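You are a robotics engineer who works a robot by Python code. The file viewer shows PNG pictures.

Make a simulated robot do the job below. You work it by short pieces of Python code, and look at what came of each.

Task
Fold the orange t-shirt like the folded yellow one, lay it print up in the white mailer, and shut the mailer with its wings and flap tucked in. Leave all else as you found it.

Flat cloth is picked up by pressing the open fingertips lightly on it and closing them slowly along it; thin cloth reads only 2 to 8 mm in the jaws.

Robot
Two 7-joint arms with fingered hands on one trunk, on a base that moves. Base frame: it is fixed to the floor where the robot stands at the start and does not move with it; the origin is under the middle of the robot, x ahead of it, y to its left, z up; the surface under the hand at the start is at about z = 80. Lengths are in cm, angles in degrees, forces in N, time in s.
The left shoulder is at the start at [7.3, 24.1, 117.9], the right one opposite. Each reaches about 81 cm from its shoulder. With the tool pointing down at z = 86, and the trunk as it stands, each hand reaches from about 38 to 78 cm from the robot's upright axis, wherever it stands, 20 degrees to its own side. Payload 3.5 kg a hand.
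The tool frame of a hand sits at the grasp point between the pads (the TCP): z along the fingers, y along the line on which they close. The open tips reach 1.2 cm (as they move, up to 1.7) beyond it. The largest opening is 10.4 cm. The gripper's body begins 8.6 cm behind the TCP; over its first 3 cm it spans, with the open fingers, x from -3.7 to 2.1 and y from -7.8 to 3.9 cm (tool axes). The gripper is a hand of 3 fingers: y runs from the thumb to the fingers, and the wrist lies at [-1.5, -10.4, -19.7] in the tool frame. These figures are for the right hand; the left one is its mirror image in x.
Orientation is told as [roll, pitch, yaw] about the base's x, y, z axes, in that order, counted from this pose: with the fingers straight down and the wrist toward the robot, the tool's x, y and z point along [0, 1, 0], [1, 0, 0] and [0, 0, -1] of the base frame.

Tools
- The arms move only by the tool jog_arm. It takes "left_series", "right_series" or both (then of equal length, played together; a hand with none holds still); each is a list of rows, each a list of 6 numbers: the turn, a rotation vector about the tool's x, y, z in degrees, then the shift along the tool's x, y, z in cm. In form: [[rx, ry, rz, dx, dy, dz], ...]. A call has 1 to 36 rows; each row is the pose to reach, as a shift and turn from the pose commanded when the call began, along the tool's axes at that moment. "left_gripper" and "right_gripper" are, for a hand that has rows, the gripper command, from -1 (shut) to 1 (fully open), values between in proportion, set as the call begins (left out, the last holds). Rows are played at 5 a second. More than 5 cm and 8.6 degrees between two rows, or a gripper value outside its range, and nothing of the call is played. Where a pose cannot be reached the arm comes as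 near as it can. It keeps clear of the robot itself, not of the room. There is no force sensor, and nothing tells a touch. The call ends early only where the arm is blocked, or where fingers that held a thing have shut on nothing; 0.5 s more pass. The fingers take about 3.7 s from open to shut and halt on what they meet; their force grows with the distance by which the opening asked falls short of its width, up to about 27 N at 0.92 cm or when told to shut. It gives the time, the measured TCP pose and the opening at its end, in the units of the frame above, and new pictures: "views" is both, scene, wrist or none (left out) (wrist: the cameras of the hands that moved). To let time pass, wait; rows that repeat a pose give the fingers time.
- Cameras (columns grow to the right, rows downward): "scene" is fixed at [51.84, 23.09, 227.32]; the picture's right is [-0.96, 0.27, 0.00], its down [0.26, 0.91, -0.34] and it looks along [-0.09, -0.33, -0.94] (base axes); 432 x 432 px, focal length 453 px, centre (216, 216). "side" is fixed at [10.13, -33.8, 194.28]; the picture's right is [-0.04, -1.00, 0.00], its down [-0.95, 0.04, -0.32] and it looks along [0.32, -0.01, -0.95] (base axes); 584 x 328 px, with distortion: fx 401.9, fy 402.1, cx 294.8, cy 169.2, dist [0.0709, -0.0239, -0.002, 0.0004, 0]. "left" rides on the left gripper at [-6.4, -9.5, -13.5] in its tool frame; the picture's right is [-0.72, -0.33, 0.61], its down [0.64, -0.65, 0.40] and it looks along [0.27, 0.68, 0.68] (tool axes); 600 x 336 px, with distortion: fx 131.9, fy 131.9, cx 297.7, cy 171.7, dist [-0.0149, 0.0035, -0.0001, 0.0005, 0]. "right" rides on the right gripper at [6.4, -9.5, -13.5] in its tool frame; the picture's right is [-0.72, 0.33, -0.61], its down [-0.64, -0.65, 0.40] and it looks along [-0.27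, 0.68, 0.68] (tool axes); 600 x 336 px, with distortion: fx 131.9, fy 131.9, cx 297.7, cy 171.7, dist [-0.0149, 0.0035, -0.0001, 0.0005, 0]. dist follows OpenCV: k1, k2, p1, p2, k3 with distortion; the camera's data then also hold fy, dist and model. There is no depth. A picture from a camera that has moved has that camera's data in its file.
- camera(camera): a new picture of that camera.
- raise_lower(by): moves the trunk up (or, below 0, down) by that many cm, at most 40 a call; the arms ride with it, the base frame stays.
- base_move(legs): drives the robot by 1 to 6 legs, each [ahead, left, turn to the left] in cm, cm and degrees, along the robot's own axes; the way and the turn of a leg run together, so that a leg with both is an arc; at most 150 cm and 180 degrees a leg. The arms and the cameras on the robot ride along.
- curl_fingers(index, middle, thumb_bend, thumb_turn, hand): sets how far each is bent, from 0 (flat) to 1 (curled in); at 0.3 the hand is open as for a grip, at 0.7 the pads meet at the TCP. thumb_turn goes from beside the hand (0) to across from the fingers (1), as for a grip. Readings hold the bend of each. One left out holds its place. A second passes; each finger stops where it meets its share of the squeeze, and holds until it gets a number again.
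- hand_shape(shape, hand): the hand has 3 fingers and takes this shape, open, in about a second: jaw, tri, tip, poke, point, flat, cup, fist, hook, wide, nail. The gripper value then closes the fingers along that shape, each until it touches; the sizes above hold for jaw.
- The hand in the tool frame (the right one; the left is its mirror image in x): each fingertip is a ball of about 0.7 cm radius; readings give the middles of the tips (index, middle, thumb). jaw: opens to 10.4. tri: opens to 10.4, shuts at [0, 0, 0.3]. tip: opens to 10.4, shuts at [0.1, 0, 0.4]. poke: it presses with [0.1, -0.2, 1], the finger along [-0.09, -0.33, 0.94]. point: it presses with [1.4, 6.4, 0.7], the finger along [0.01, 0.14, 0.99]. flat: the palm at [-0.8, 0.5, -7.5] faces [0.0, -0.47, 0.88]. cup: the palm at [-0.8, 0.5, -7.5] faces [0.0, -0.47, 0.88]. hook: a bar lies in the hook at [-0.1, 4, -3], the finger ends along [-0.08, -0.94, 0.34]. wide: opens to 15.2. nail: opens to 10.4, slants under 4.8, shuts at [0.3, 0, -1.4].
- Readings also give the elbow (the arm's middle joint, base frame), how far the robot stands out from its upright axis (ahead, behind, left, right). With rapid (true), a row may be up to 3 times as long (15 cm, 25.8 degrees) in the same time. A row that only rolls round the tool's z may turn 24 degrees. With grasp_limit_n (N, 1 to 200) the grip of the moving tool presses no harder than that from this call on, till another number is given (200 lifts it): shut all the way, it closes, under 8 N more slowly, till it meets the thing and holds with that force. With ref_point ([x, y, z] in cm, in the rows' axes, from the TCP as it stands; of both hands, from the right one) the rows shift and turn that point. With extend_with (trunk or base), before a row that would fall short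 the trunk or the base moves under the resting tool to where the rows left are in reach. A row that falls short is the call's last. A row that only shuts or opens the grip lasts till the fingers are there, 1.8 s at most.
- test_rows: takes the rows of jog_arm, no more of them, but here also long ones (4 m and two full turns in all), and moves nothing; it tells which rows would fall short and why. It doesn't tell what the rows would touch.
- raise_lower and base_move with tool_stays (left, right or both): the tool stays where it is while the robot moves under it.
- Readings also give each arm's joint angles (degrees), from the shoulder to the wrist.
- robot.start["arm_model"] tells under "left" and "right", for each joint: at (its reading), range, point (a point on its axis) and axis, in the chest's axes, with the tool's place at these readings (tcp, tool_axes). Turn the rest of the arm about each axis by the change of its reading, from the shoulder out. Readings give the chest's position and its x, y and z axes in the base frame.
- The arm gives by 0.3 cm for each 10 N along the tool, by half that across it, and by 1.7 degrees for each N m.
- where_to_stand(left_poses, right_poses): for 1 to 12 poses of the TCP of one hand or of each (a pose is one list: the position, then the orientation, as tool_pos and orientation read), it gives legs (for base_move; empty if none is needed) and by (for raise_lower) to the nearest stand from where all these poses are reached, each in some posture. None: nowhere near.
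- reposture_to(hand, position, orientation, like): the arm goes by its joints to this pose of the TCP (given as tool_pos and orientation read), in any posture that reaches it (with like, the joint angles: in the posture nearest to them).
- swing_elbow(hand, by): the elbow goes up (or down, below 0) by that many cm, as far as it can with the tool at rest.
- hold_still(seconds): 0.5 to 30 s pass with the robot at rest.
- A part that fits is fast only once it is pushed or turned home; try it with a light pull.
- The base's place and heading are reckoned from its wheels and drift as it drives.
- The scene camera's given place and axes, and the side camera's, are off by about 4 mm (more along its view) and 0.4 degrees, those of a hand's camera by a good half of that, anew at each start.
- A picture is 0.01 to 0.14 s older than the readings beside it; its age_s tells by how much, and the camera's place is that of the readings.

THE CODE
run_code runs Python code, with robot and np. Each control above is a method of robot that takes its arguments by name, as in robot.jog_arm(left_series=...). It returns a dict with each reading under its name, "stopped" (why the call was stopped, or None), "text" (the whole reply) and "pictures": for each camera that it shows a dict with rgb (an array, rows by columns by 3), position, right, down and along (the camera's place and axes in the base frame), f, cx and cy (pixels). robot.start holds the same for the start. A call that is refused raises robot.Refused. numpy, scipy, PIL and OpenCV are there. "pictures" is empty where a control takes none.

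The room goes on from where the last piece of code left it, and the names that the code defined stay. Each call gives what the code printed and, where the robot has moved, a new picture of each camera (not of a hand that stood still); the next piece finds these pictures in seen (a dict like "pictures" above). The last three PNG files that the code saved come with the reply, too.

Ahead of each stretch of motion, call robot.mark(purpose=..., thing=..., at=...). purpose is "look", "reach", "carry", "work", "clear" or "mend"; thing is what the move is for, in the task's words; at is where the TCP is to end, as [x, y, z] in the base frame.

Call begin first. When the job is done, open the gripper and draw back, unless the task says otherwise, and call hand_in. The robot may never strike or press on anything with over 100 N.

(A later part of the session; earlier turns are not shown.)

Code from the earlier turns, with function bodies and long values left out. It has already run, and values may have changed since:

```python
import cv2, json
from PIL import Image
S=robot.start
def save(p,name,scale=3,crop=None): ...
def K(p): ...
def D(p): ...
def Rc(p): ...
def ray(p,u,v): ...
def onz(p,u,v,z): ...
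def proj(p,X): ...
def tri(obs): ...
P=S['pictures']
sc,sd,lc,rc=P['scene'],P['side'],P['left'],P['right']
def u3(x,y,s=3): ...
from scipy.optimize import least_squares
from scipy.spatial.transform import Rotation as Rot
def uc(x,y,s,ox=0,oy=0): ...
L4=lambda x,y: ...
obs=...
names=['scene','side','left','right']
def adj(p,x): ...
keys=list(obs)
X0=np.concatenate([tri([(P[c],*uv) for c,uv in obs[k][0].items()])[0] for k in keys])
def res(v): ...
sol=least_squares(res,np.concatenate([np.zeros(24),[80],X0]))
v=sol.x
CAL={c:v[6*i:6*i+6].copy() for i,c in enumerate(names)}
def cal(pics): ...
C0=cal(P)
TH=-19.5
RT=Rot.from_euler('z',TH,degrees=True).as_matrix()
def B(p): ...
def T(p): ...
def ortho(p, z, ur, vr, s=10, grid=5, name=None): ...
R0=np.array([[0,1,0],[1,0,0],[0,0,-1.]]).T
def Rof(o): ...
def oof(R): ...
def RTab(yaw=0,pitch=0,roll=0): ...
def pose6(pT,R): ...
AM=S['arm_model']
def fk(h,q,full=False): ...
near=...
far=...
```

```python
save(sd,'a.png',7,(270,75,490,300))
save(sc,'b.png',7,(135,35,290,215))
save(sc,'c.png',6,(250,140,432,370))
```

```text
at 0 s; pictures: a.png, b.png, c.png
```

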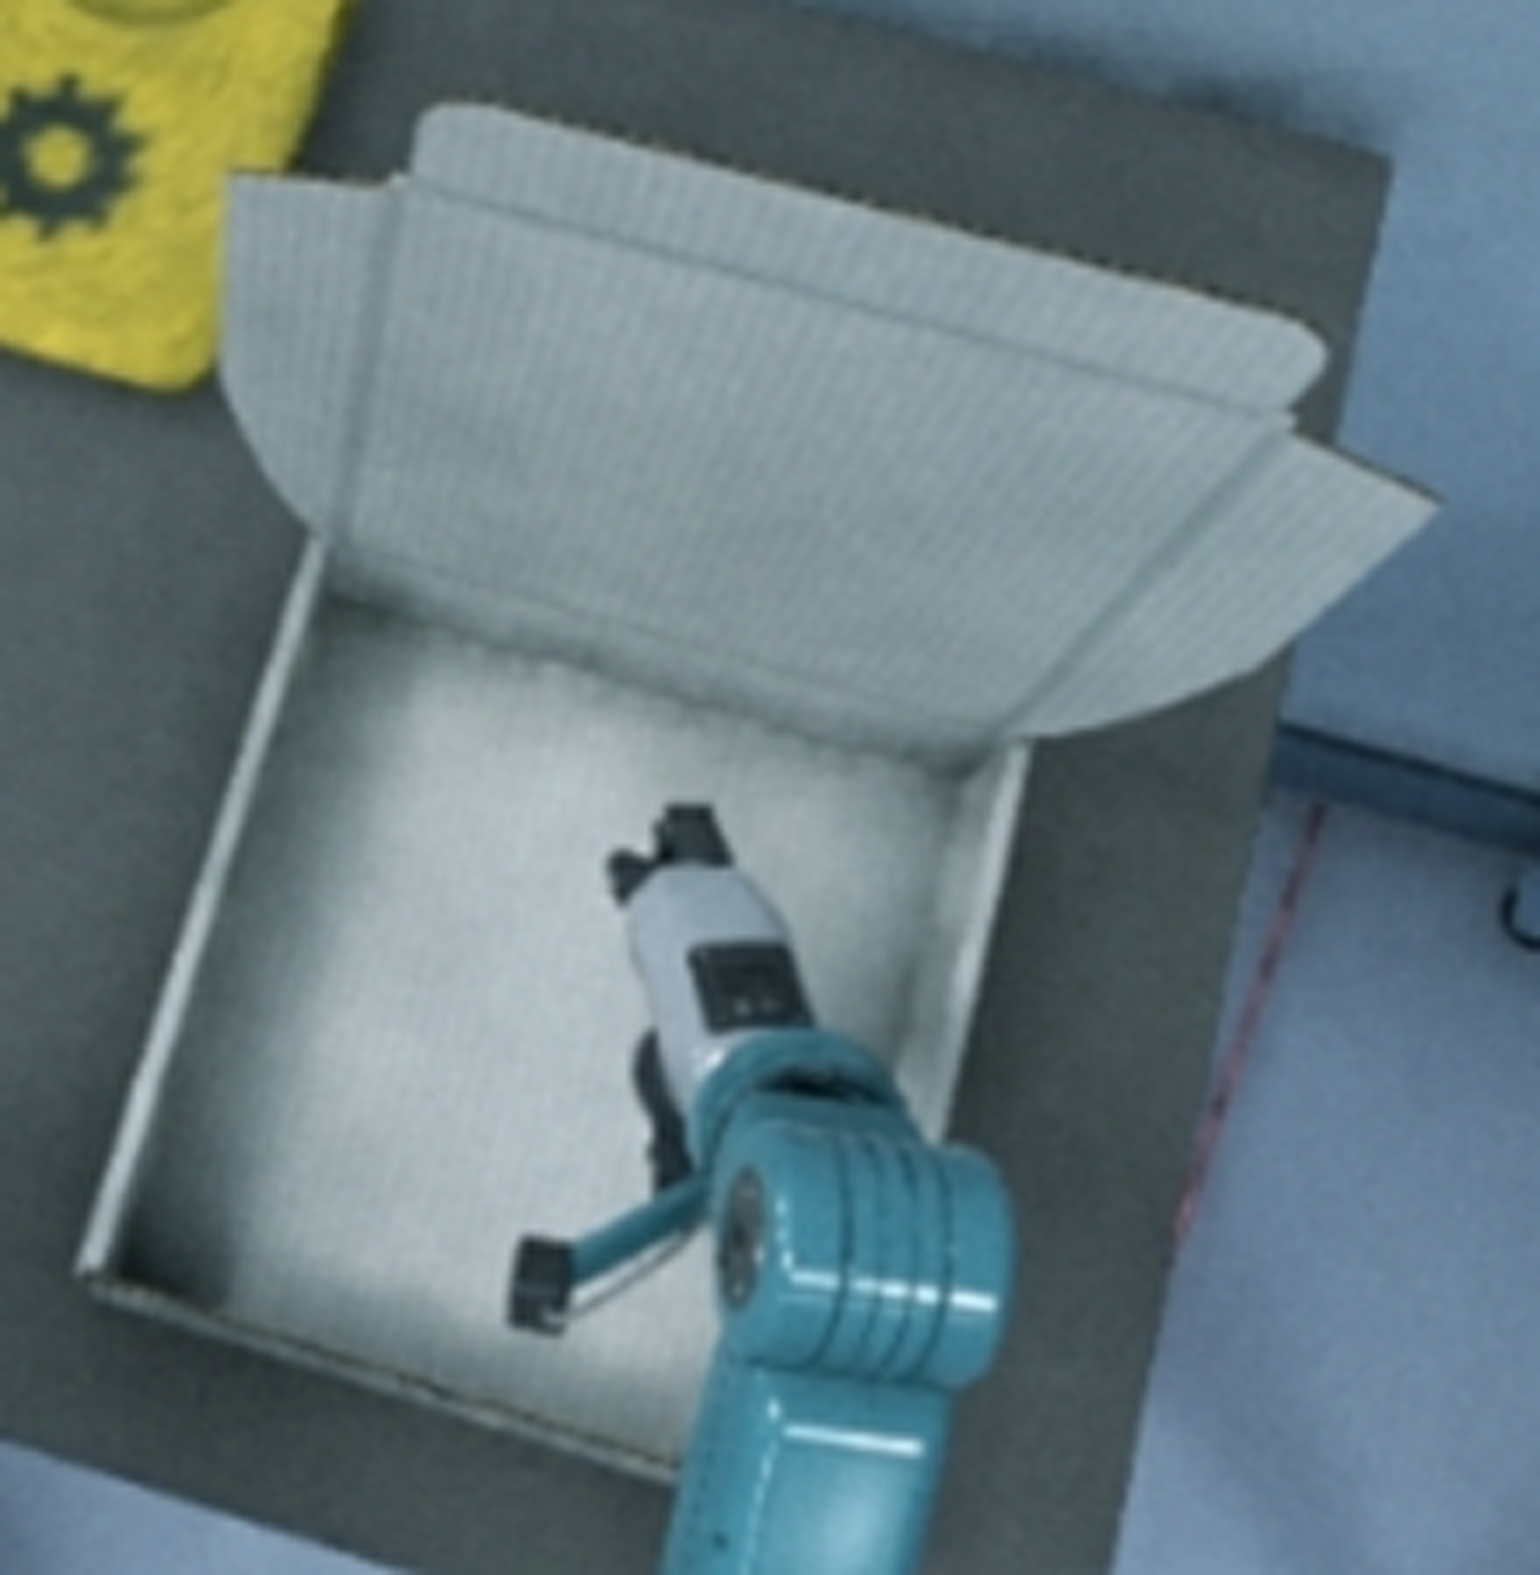

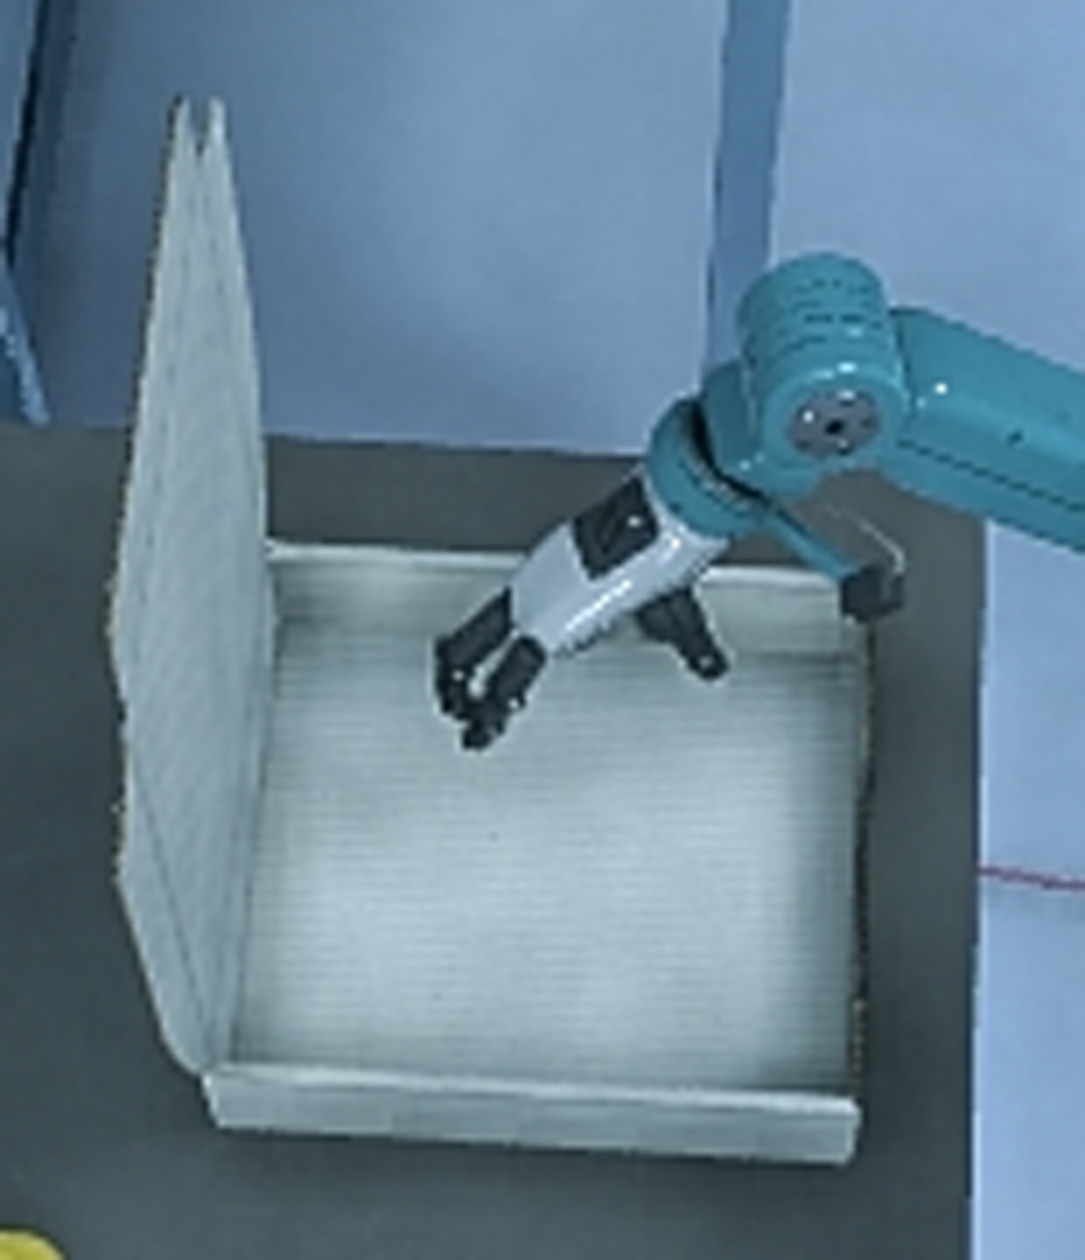

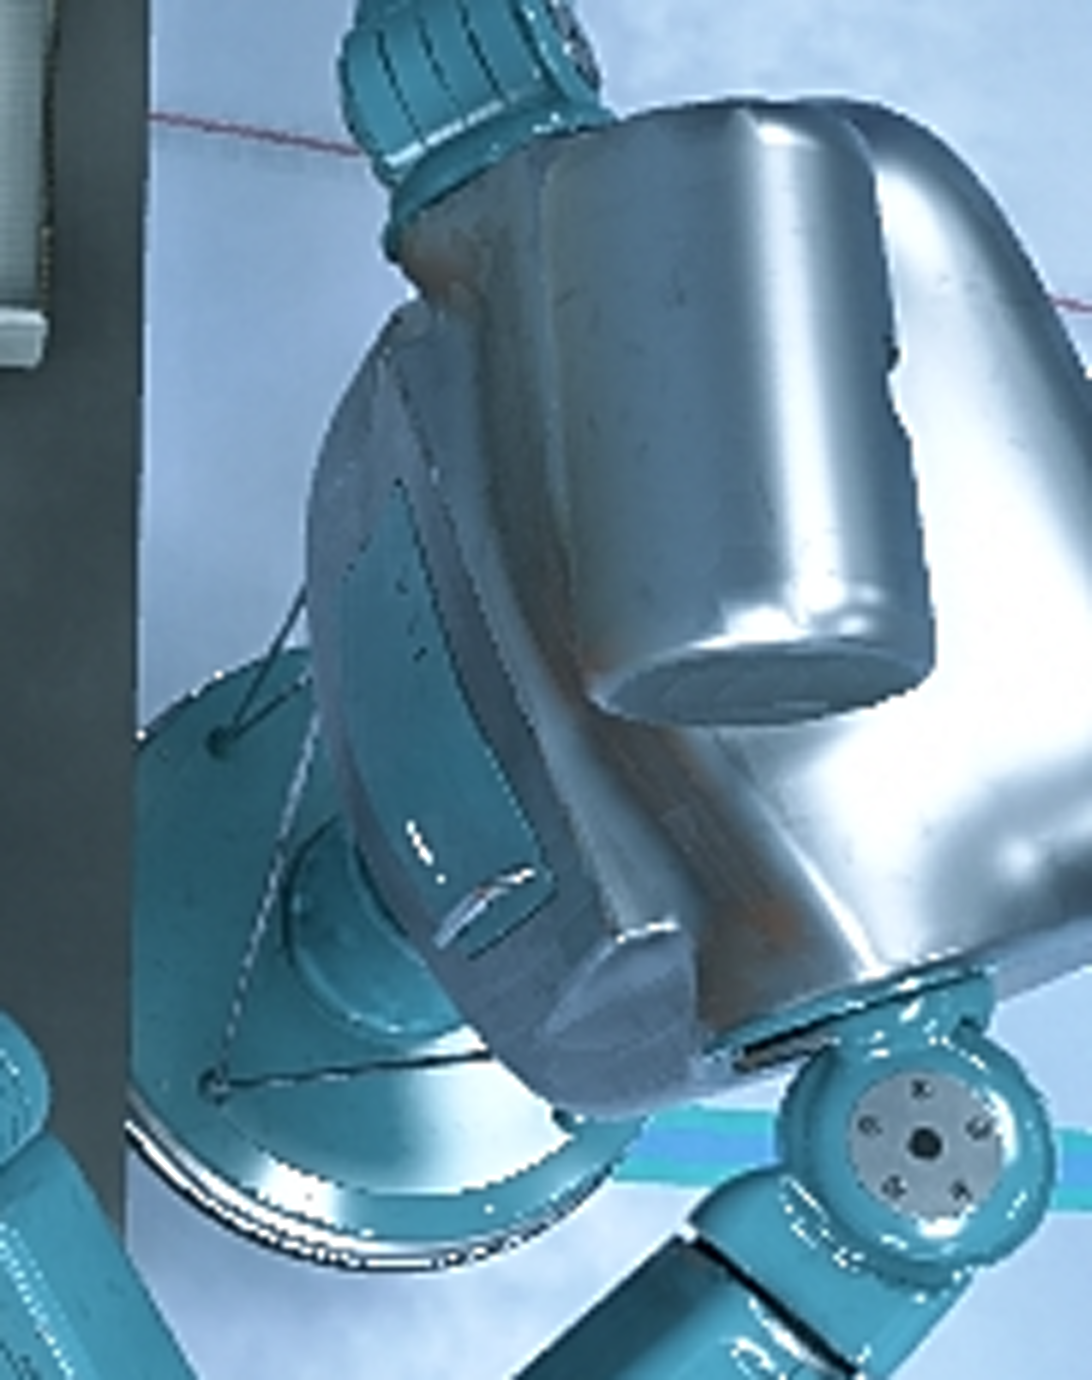

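```python
def chest_of(Ub,Vb,hd,bow=8.48,zw=78.8):
    Rz=Rot.from_euler('z',hd,degrees=True).as_matrix();Ry=Rot.from_euler('y',bow,degrees=True).as_matrix()
    return B(np.array([Ub,Vb,zw])+Rz@Ry@np.array([0,0,39.8])),RT@Rz@Ry
def ik(h,ch,pT,R,q0,it=60,center=0.02):
    pc=ch[1].T@(B(pT)-ch[0]);Rt=ch[1].T@R
    rg=np.array(AM[h]['range']);q=np.array(q0,float);mid=rg.mean(1);hf=(rg[:,1]-rg[:,0])/2
    for k in range(it):
        p,Rq,pts,ax=fk(h,q,True)
        e=np.concatenate([pc-p,20*Rot.from_matrix(Rt@Rq.T).as_rotvec()])
        J=np.vstack([np.cross(ax,p-pts).T,20*ax.T])
        Jp=J.T@np.linalg.inv(J@J.T+1.0*np.eye(6))
        g=-((q-mid)/hf)**7*center*(k<it-10)*5
        dq=Jp@e+(np.eye(7)-Jp@J)@g
        dq*=min(1,0.3/max(1e-9,np.abs(dq).max()))
        q=np.clip(q+np.degrees(dq),rg[:,0],rg[:,1])
        if np.linalg.norm(e)<0.01 and center==0: break
    p,Rq,pts,ax=fk(h,q,True)
    err=np.linalg.norm(np.concatenate([pc-p,20*Rot.from_matrix(Rt@Rq.T).as_rotvec()]))
    return q,err,np.min(np.minimum(q-rg[:,0],rg[:,1]-q)),T(ch[1]@pts[3]+ch[0])
QN={'left':np.array([30,35,-60,100,-30,-80,20.]),'right':np.array([30,35,60,100,30,-80,-20.])}
def chk(h,ch,pT,R,q0=None):
    q,e,m,el=ik(h,ch,pT,R,QN[h] if q0 is None else q0);print(h,pT,'err %.2f margin %.0f'%(e,m),q.round(0),'elbow',el.round(0));return q
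for st in [(-3,28,0),(3,28,0),(11,26,-8)]:
    ch=chest_of(*st);print(st)
    for pT in ([36,46,81],[50,46,93],[66,46,82],[84.5,46,81],[55,46,82]): chk('left',ch,pT,RTab())
    for pT in ([45,13,81],[56,13,82],[76,13,81]): chk('right',ch,pT,RTab())
A7=lambda x,y:uc(x,y,7,270,75);B7=lambda x,y:uc(x,y,7,135,35)
print('wing R tip',[T(x) if i==0 else x for i,x in enumerate(tri([(C0['side'],*A7(1443,503)),(C0['scene'],*B7(219,97))]))])
print('flap R',[T(x) if i==0 else x for i,x in enumerate(tri([(C0['side'],*A7(1322,338)),(C0['scene'],*B7(180,97))]))])
print('wing L tip',[T(x) if i==0 else x for i,x in enumerate(tri([(C0['side'],*A7(228,173)),(C0['scene'],*B7(117,875))]))])
print('lid R corner',[T(x) if i==0 else x for i,x in enumerate(tri([(C0['side'],*A7(1297,413)),(C0['right'],*u3(1428,333,2.5))]))])
```

```text
(-3, 28, 0)
left [36, 46, 81] err 0.00 margin 8 [ 11.  34. -35. 136.   3. -89.  47.] elbow [ 8. 68. 92.]
left [50, 46, 93] err 0.00 margin 16 [ 48.  30. -36. 117.  26. -99.  43.] elbow [24. 66. 98.]
left [66, 46, 82] err 0.00 margin 34 [ 58.  11. -34.  59.  18. -64.  24.] elbow [ 29.  56. 100.]
left [84.5, 46, 81] err 12.51 margin 1 [ 79.  -5. -52.   3.  31. -32.  17.] elbow [ 34.  47. 110.]
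left [55, 46, 82] err 0.00 margin 36 [ 39.  21. -33.  96.  14. -79.  33.] elbow [22. 62. 94.]
right [45, 13, 81] err 0.00 margin 24 [ 14.   1. -16. 117.  -8. -87.  14.] elbow [11.  4. 88.]
right [56, 13, 82] err 0.00 margin 23 [ 34.   0. -15.  92.  -3. -81.  15.] elbow [20.  4. 92.]
right [76, 13, 81] err 4.87 margin 16 [ 73.  -7.   8.  19. -13. -44.   7.] elbow [ 33.   7. 107.]
(3, 28, 0)
left [36, 46, 81] err 0.73 margin 0 [  0.  38. -37. 144.  -5. -89.  50.] elbow [10. 69. 93.]
left [50, 46, 93] err 0.00 margin 12 [  45.   37.  -40.  131.   28. -103.   53.] elbow [28. 69. 99.]
left [66, 46, 82] err 0.00 margin 40 [ 47.  17. -33.  81.  16. -73.  29.] elbow [31. 60. 96.]
left [84.5, 46, 81] err 6.96 margin 4 [ 79.  -3. -50.   6.  34. -35.  15.] elbow [ 40.  48. 110.]
left [55, 46, 82] err 0.00 margin 31 [ 31.  26. -33. 111.  13. -84.  38.] elbow [24. 64. 93.]
right [45, 13, 81] err 0.00 margin 15 [  3.   0. -17. 129. -11. -88.  13.] elbow [11.  5. 88.]
right [56, 13, 82] err 0.00 margin 24 [ 24.   1. -15. 107.  -5. -86.  15.] elbow [21.  4. 89.]
right [76, 13, 81] err 0.00 margin 17 [ 69.  -6.  -7.  26.  -3. -50.  11.] elbow [ 38.   7. 105.]
(11, 26, -8)
left [36, 46, 81] err 11.36 margin 0 [-26.  63. -42. 144. -26. -84.  80.] elbow [ 19.  76. 104.]
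left [50, 46, 93] err 7.87 margin 0 [  25.   63.  -28.  144.   33. -101.   71.] elbow [ 32.  74. 104.]
left [66, 46, 82] err 0.00 margin 32 [ 27.  38. -26. 112.  19. -80.  42.] elbow [35. 65. 95.]
left [84.5, 46, 81] err 0.00 margin 43 [ 59.  20. -30.  52.  23. -58.  20.] elbow [ 47.  54. 101.]
left [55, 46, 82] err 0.00 margin 9 [  9.  46. -25. 135.  13. -84.  54.] elbow [28. 69. 96.]
right [45, 13, 81] err 0.00 margin 9 [ -6.  -2. -31. 135. -20. -87.  13.] elbow [11.  4. 88.]
right [56, 13, 82] err 0.00 margin 21 [ 17.  -2. -28. 116. -10. -89.  18.] elbow [23.  2. 88.]
right [76, 13, 81] err 0.00 margin 16 [ 54.  -7. -28.  56.   2. -65.  21.] elbow [39.  3. 99.]
wing R tip [array([ 62.63, -55.34, 114.8 ]), [0.02, 0.02]]
flap R [array([ 62.74, -48.91, 122.29]), [0.04, 0.04]]
wing L tip [array([ 62.65, -17.17, 115.13]), [0.15, 0.15]]
lid R corner [array([ 62.82, -49.88, 117.61]), [0.06, 0.06]]
at 0 s; pictures: none, as the robot has not moved
```

```python
for nm,c,uv in [('side chest','side',u3(555,848)),('side chest2','side',u3(410,853)),('side','side',u3(600,895)),('scene','scene',uc(305,530,6,250,140)),('scene','scene',uc(330,760,6,250,140)),('scene','scene',uc(400,930,6,250,140)),('scene col','scene',uc(283,920,6,250,140)),('scene rod','scene',uc(215,1085,6,250,140))]:
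    print(nm,[onz(C0[c],*uv,z) for z in (120,110,95,80,30)])
im=cv2.resize(sc['rgb'],None,fx=3,fy=3,interpolation=cv2.INTER_CUBIC)
im2=cv2.resize(sd['rgb'],None,fx=3,fy=3,interpolation=cv2.INTER_CUBIC)
for I,c in ((im,'scene'),(im2,'side')):
    for r,col in ((10,(255,0,0)),(14,(255,255,0))):
        a=np.linspace(0,2*np.pi,60);X=np.stack([-0.56+r*np.cos(a),r*np.sin(a),np.full(60,78.)],1)
        cv2.polylines(I,[(proj(C0[c],X)*3+1).astype(np.int32)],True,col,1)
Image.fromarray(im[400:1200,700:]).save('a.png');Image.fromarray(im2[600:,:1000]).save('b.png')
```

```text
side chest [array([ 14.74, -14.29, 120.  ]), array([ 15.39, -11.66, 110.  ]), array([16.37, -7.72, 95.  ]), array([17.35, -3.78, 80.  ]), array([20.6 ,  9.35, 30.  ])]
side chest2 [array([ 14.86,  -5.83, 120.  ]), array([ 15.52,  -2.07, 110.  ]), array([16.52,  3.57, 95.  ]), array([17.53,  9.2 , 80.  ]), array([20.86, 27.99, 30.  ])]
side [array([ 11.98, -17.06, 120.  ]), array([ 12.26, -14.81, 110.  ]), array([ 12.68, -11.42,  95.  ]), array([13.11, -8.04, 80.  ]), array([14.52,  3.24, 30.  ])]
scene [array([ 21.93,  -5.85, 120.  ]), array([ 19.14,  -8.55, 110.  ]), array([ 14.96, -12.58,  95.  ]), array([ 10.77, -16.62,  80.  ]), array([ -3.17, -30.07,  30.  ])]
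scene [array([ 24.24,   3.65, 120.  ]), array([ 21.67,   1.85, 110.  ]), array([17.81, -0.86, 95.  ]), array([13.95, -3.56, 80.  ]), array([  1.09, -12.58,  30.  ])]
scene [array([ 23.91,  10.88, 120.  ]), array([ 21.3 ,   9.75, 110.  ]), array([17.4 ,  8.05, 95.  ]), array([13.5 ,  6.36, 80.  ]), array([ 0.48,  0.72, 30.  ])]
scene col [array([ 28.21,   9.24, 120.  ]), array([ 26.01,   7.96, 110.  ]), array([22.71,  6.03, 95.  ]), array([19.41,  4.11, 80.  ]), array([ 8.4, -2.3, 30. ])]
scene rod [array([ 32.87,  14.56, 120.  ]), array([ 31.1 ,  13.78, 110.  ]), array([28.45, 12.6 , 95.  ]), array([25.8 , 11.42, 80.  ]), array([16.97,  7.49, 30.  ])]
at 0 s; pictures: a.png, b.png
```

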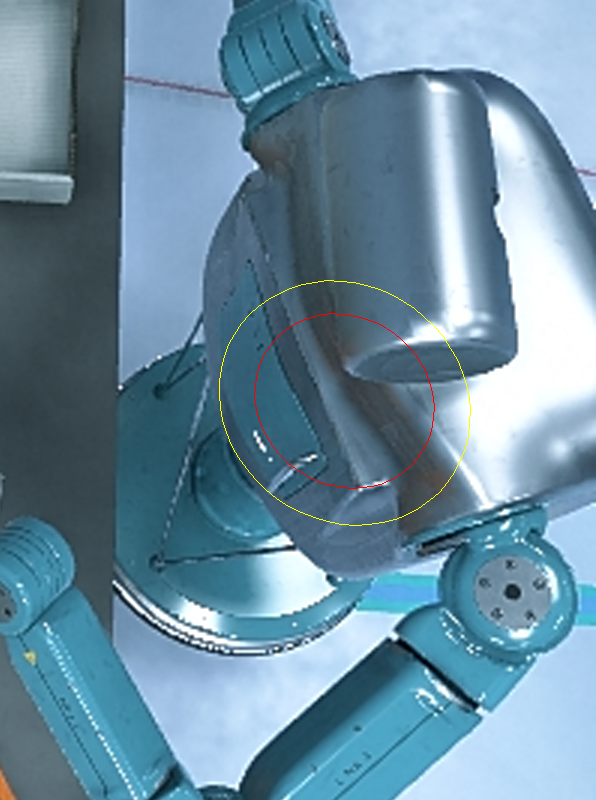

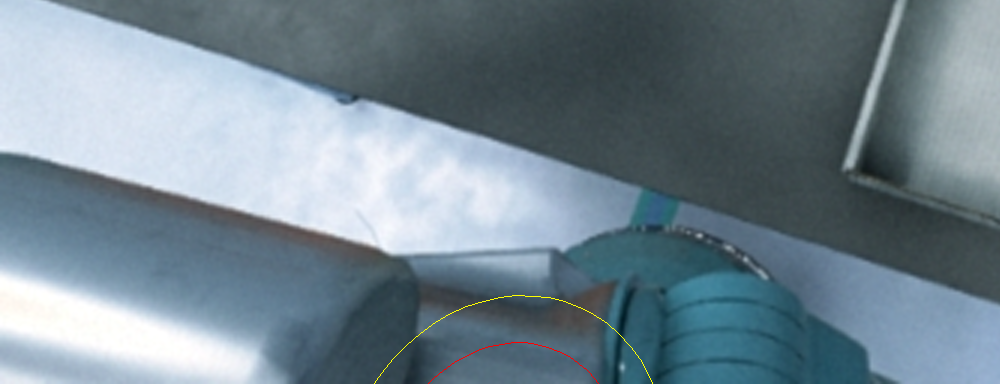

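```python
LAST=S
CMD={h:(np.array(S[h+'_tool_pos'],float),Rof(S[h+'_orientation'])) for h in ('left','right')}
def row(h,pB,R,frm=None):
    p0,Rr=frm or CMD[h]
    return [float(x) for x in list(np.degrees(Rot.from_matrix(Rr.T@R).as_rotvec()))+list(Rr.T@(np.array(pB)-p0))]
for x in (70,73,76,79,82,85,88,92,96):
    r=robot.test_rows(left_series=[row('left',[x,22,81],R0)]);print(x,r['text'])
```

```text
70 every row is in reach
left fingertips at the last pose, as now bent (base frame): [[75.8, 21.4, 80.7], [75.9, 23.1, 80.6], [64.1, 22.0, 80.8]]
73 every row is in reach
left fingertips at the last pose, as now bent (base frame): [[78.8, 21.4, 80.7], [78.9, 23.1, 80.6], [67.1, 22.0, 80.8]]
76 left hand would fall short: row 1 (row 1: the arm is stretched; short by 2.9 cm and 0.0 degrees; the last pose is in reach with the trunk moved by -15.0 cm; with extend_with the robot looks for a place from which the rows are in reach)
left fingertips at the last pose, as now bent (base frame): [[81.8, 21.4, 80.7], [81.9, 23.1, 80.6], [70.1, 22.0, 80.8]]
79 left hand would fall short: row 1 (row 1: the arm is stretched; short by 6.2 cm and 0.0 degrees; the last pose is in reach with the trunk moved by -20.0 cm; with extend_with the robot looks for a place from which the rows are in reach)
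left fingertips at the last pose, as now bent (base frame): [[84.8, 21.4, 80.7], [84.9, 23.1, 80.6], [73.1, 22.0, 80.8]]
82 left hand would fall short: row 1 (row 1: the arm is stretched; short by 9.4 cm and 0.0 degrees; the last pose is in reach with the trunk moved by -20.0 cm; with extend_with the robot looks for a place from which the rows are in reach)
left fingertips at the last pose, as now bent (base frame): [[87.8, 21.4, 80.7], [87.9, 23.1, 80.6], [76.1, 22.0, 80.8]]
85 left hand would fall short: row 1 (row 1: the arm is stretched; short by 12.6 cm and 0.0 degrees; the last pose is in reach with the trunk moved by -25.0 cm; with extend_with the robot looks for a place from which the rows are in reach)
left fingertips at the last pose, as now bent (base frame): [[90.8, 21.4, 80.7], [90.9, 23.1, 80.6], [79.1, 22.0, 80.8]]
88 left hand would fall short: row 1 (row 1: the arm is stretched; short by 15.6 cm and 0.0 degrees; no clear posture reaches the last pose from here; it does with the base 20.0 cm ahead and 0.0 to the left; with extend_with the robot looks for a place from which the rows are in reach)
left fingertips at the last pose, as now bent (base frame): [[93.8, 21.4, 80.7], [93.9, 23.1, 80.6], [82.1, 22.0, 80.8]]
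92 left hand would fall short: row 1 (row 1: the arm is stretched; short by 19.7 cm and 0.0 degrees; no clear posture reaches the last pose from here; it does with the base 20.0 cm ahead and 0.0 to the left and the trunk moved by -15.0; with extend_with the robot looks for a place from which the rows are in reach)
left fingertips at the last pose, as now bent (base frame): [[97.8, 21.4, 80.7], [97.9, 23.1, 80.6], [86.1, 22.0, 80.8]]
96 left hand would fall short: row 1 (row 1: the arm is stretched; short by 23.6 cm and 0.0 degrees; no clear posture reaches the last pose from here; it does with the base 20.0 cm ahead and 0.0 to the left and the trunk moved by -15.0; with extend_with the robot looks for a place from which the rows are in reach)
left fingertips at the last pose, as now bent (base frame): [[101.8, 21.4, 80.7], [101.9, 23.1, 80.6], [90.1, 22.0, 80.8]]
at 0 s; pictures: scene, side
```

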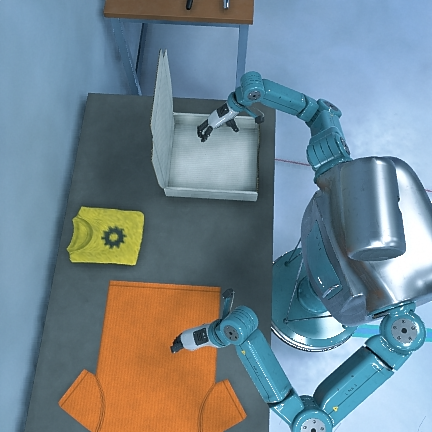

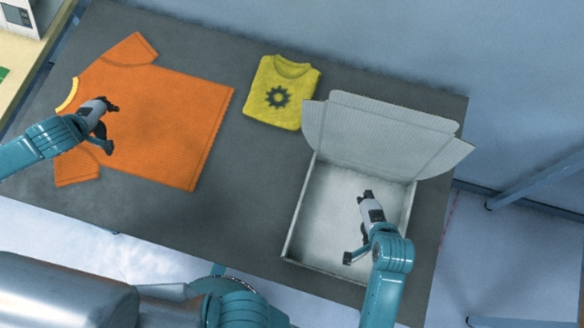

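```python
def stand_of(r):
    if r['legs'] is None: return None
    x,y,hd=LAST['robot x, y, heading'];p=np.array([x,y,0.])
    for a,l,t in r['legs']:
        p+=Rot.from_euler('z',hd,degrees=True).apply([a,l,0]);hd+=t
    return T(p)[:2],round(hd-TH,1),r['by']
for U in (80,84,88,92,96,100,106):
    r=robot.where_to_stand(left_poses=[pose6([U,46,81],RTab())],right_poses=[pose6([U-8,13,81],RTab())]);print(U,stand_of(r))
for U in (88,92,96,100):
    r=robot.where_to_stand(left_poses=[pose6([U,30,100],RTab())]);print(U,stand_of(r))
```

```text
80 (array([15.66, 21.49]), -10.5, 0.0)
84 (array([15.66, 21.49]), 4.5, 0.0)
88 None
92 None
96 None
100 None
106 None
88 (array([13.6 ,  4.85]), -40.5, 0.0)
92 (array([13.6 ,  4.85]), -40.5, 0.0)
96 (array([13.16, 28.56]), -70.5, 0.0)
100 (array([13.16, 28.56]), -70.5, 0.0)
at 0 s; pictures: scene, side
```

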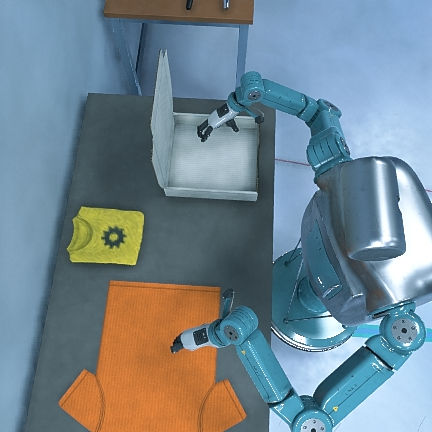

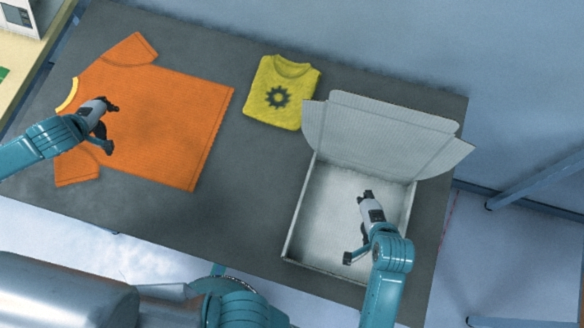

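```python
save(lc,'a.png',5,(130,110,300,336))
save(sd,'b.png',6,(0,0,130,170))
for z in (70,75,80,85,90,95):
    print(z,T(onz(C0['side'],*u3(200,0),z)),T(onz(C0['side'],*u3(0,355),z)),T(onz(C0['left'],234,311,z)),T(onz(C0['left'],244,220,z)))
print(T(onz(C0['side'],*u3(345,698),0)))
```

```text
70 [98.99 84.84 70.  ] [48.82 83.37 70.  ] [23.59 89.06 70.  ] [61.38 91.67 70.  ]
75 [95.85 80.29 75.  ] [47.69 78.88 75.  ] [25.49 81.2  75.  ] [59.04 83.52 75.  ]
80 [92.71 75.75 80.  ] [46.56 74.39 80.  ] [27.39 73.35 80.  ] [56.71 75.37 80.  ]
85 [89.57 71.2  85.  ] [45.43 69.9  85.  ] [29.29 65.49 85.  ] [54.37 67.22 85.  ]
90 [86.43 66.65 90.  ] [44.3  65.41 90.  ] [31.19 57.63 90.  ] [52.03 59.07 90.  ]
95 [83.29 62.1  95.  ] [43.17 60.92 95.  ] [33.1  49.78 95.  ] [49.69 50.92 95.  ]
[27.26 64.58  0.  ]
at 0 s; pictures: a.png, b.png
```

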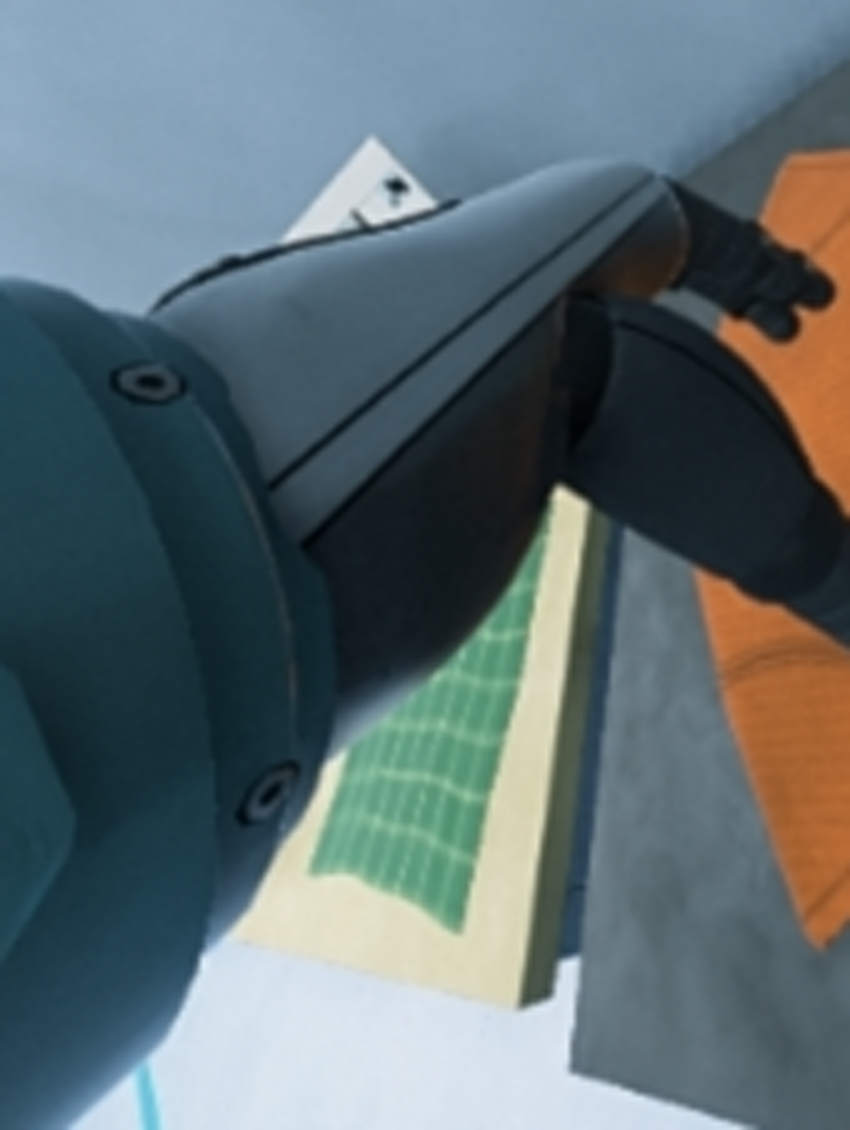

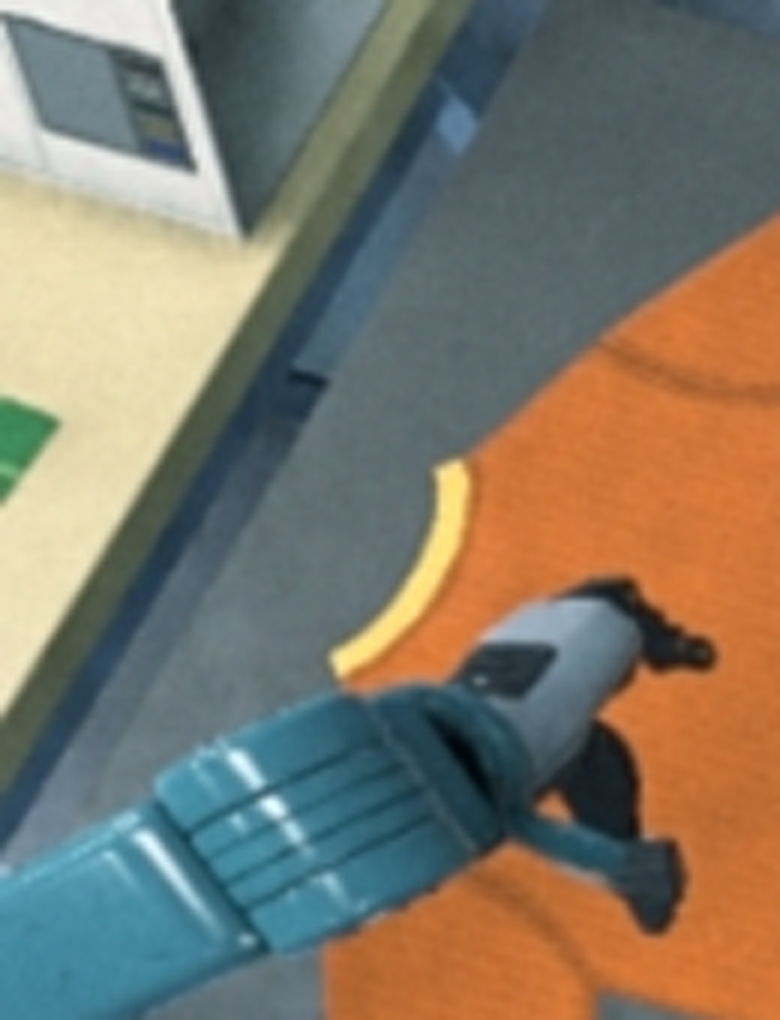

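```python
from scipy.interpolate import PchipInterpolator
ODO=np.zeros(3)   # true = Rz(ODO[2]) odo + ODO[:2]
def Ro(): return Rot.from_euler('z',ODO[2],degrees=True).as_matrix()
def o2t(p): return Ro()@np.array(p,float)+np.array([ODO[0],ODO[1],0])
def t2o(p): return Ro().T@(np.array(p,float)-np.array([ODO[0],ODO[1],0]))
def cal(pics):
    out={}
    for c,p in pics.items():
        q=adj(p,CAL[c])
        if c in('left','right'):
            q['position']=o2t(q['position'])
            for k in('right','down','along'): q[k]=Ro()@q[k]
        out[c]=q
    return out
def sync(r):
    global LAST;LAST=r
    for h in('left','right'): CMD[h]=(np.array(r[h+'_tool_pos'],float),Rof(r[h+'_orientation']))
def cur(h): return T(o2t(CMD[h][0])),Ro()@CMD[h][1]
def meas(h,r=None):
    r=r or LAST;return T(o2t(r[h+'_tool_pos'])),Ro()@Rof(r[h+'_orientation'])
def tips(h,r=None):
    r=r or LAST;p,R=meas(h,r);return p+T(np.array(r[h+'_fingertips'])@R.T)
def angT(R): return Rot.from_matrix(RT.T@R@R0.T).as_euler('xyz',degrees=True)
def show(r=None,hs=('left','right')):
    r=r or LAST
    print('t',r['time'],'stopped',r['stopped'],'chest z',r['chest position'][2])
    for h in hs:
        p,R=meas(h,r);print(h,'at',p,'rpy',angT(R).round(1),'lag',p-cur(h)[0],'w',r[h+'_gripper_width'],'bend',r[h+'_bend'],'elbow',T(o2t(r[h+'_elbow'])).round(0),'q',np.round(r[h+'_joint angles']))
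        print('    tips tool',r[h+'_fingertips'],'table',tips(h,r).round(2).tolist())
def where():
    x,y,hd=LAST['robot x, y, heading'];return T(o2t([x,y,0]))[:2],hd+ODO[2]-TH
def leg(U,V,hd):
    p,h0=where();th=np.radians(hd-h0);d=np.array([U,V])-p
    a=-np.radians(h0)-th/2;vv=np.array([[np.cos(a),-np.sin(a)],[np.sin(a),np.cos(a)]])@d/np.sinc(th/2/np.pi)
    return [float(vv[0]),float(vv[1]),float(hd-h0)]
def mark(purpose,thing,pT): robot.mark(purpose=purpose,thing=thing,at=[round(float(x),1) for x in t2o(B(pT))])
lg=leg(-2,31,0);print(lg)
mark('reach','orange t-shirt',[35.8,46.5,81])
r=robot.base_move(legs=[lg]);sync(r);show();print(where())
```

```text
[3.854289352834644, 31.10611555546993, -19.5]
t 2.3 stopped None chest z 118.18
left at [ 53.17  40.07 100.92] rpy [-0.1  0.  -1. ] lag [0. 0. 0.] w 10.38 bend [0.3, 0.3, 0.3, 0.97] elbow [ 33.  66. 111.] q [ 82.  30. -64. 109.  46. -98.  66.]
    tips tool [[-0.58, 5.82, 0.22], [1.1, 5.86, 0.4], [0.0, -5.9, 0.17]] table [[58.98, 39.39, 100.7], [59.05, 41.07, 100.52], [47.28, 40.17, 100.75]]
right at [ 27.46 -22.08  93.95] rpy [-0.1 -0.1 -1.1] lag [0. 0. 0.] w 10.35 bend [0.3, 0.3, 0.3, 0.97] elbow [ -6. -15.  99.] q [-25.  40.  63. 126.  70. -87. -11.]
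    tips tool [[0.64, 5.78, 0.34], [-1.13, 5.92, 0.41], [0.03, -5.93, 0.2]] table [[33.25, -21.55, 93.62], [33.35, -23.33, 93.55], [21.53, -21.94, 93.74]]
(array([-1.34, 30.21]), np.float64(-0.8999999999999986))
at 2 s; pictures: scene, right, left, side
```

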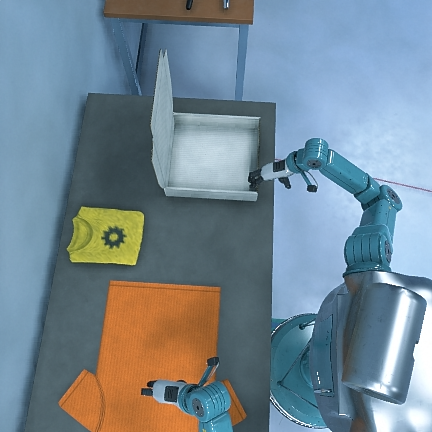

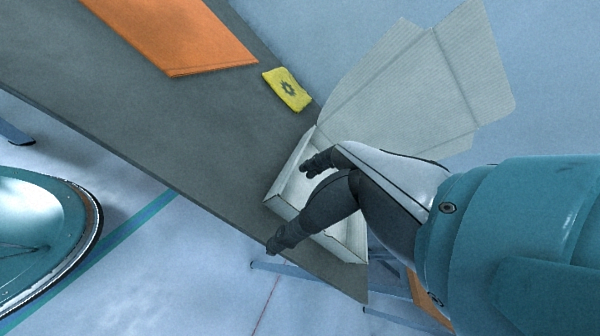

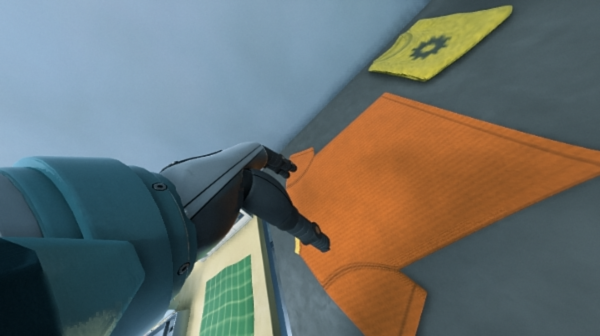

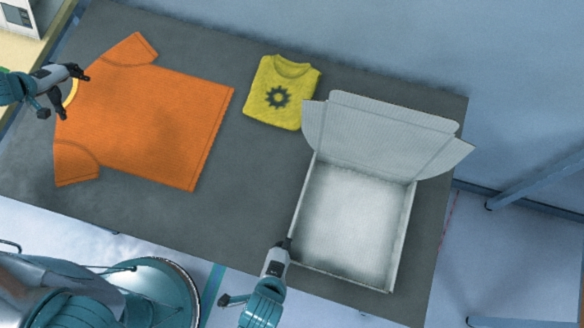

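```python
P1=dict(seen);C1=cal(P1)
save(P1['left'],'a.png',4,(270,0,600,336))
save(P1['right'],'b.png',3,(0,0,540,336))
save(P1['side'],'c.png',5,(30,10,330,310))
```

```text
at 2 s; pictures: a.png, b.png, c.png
```

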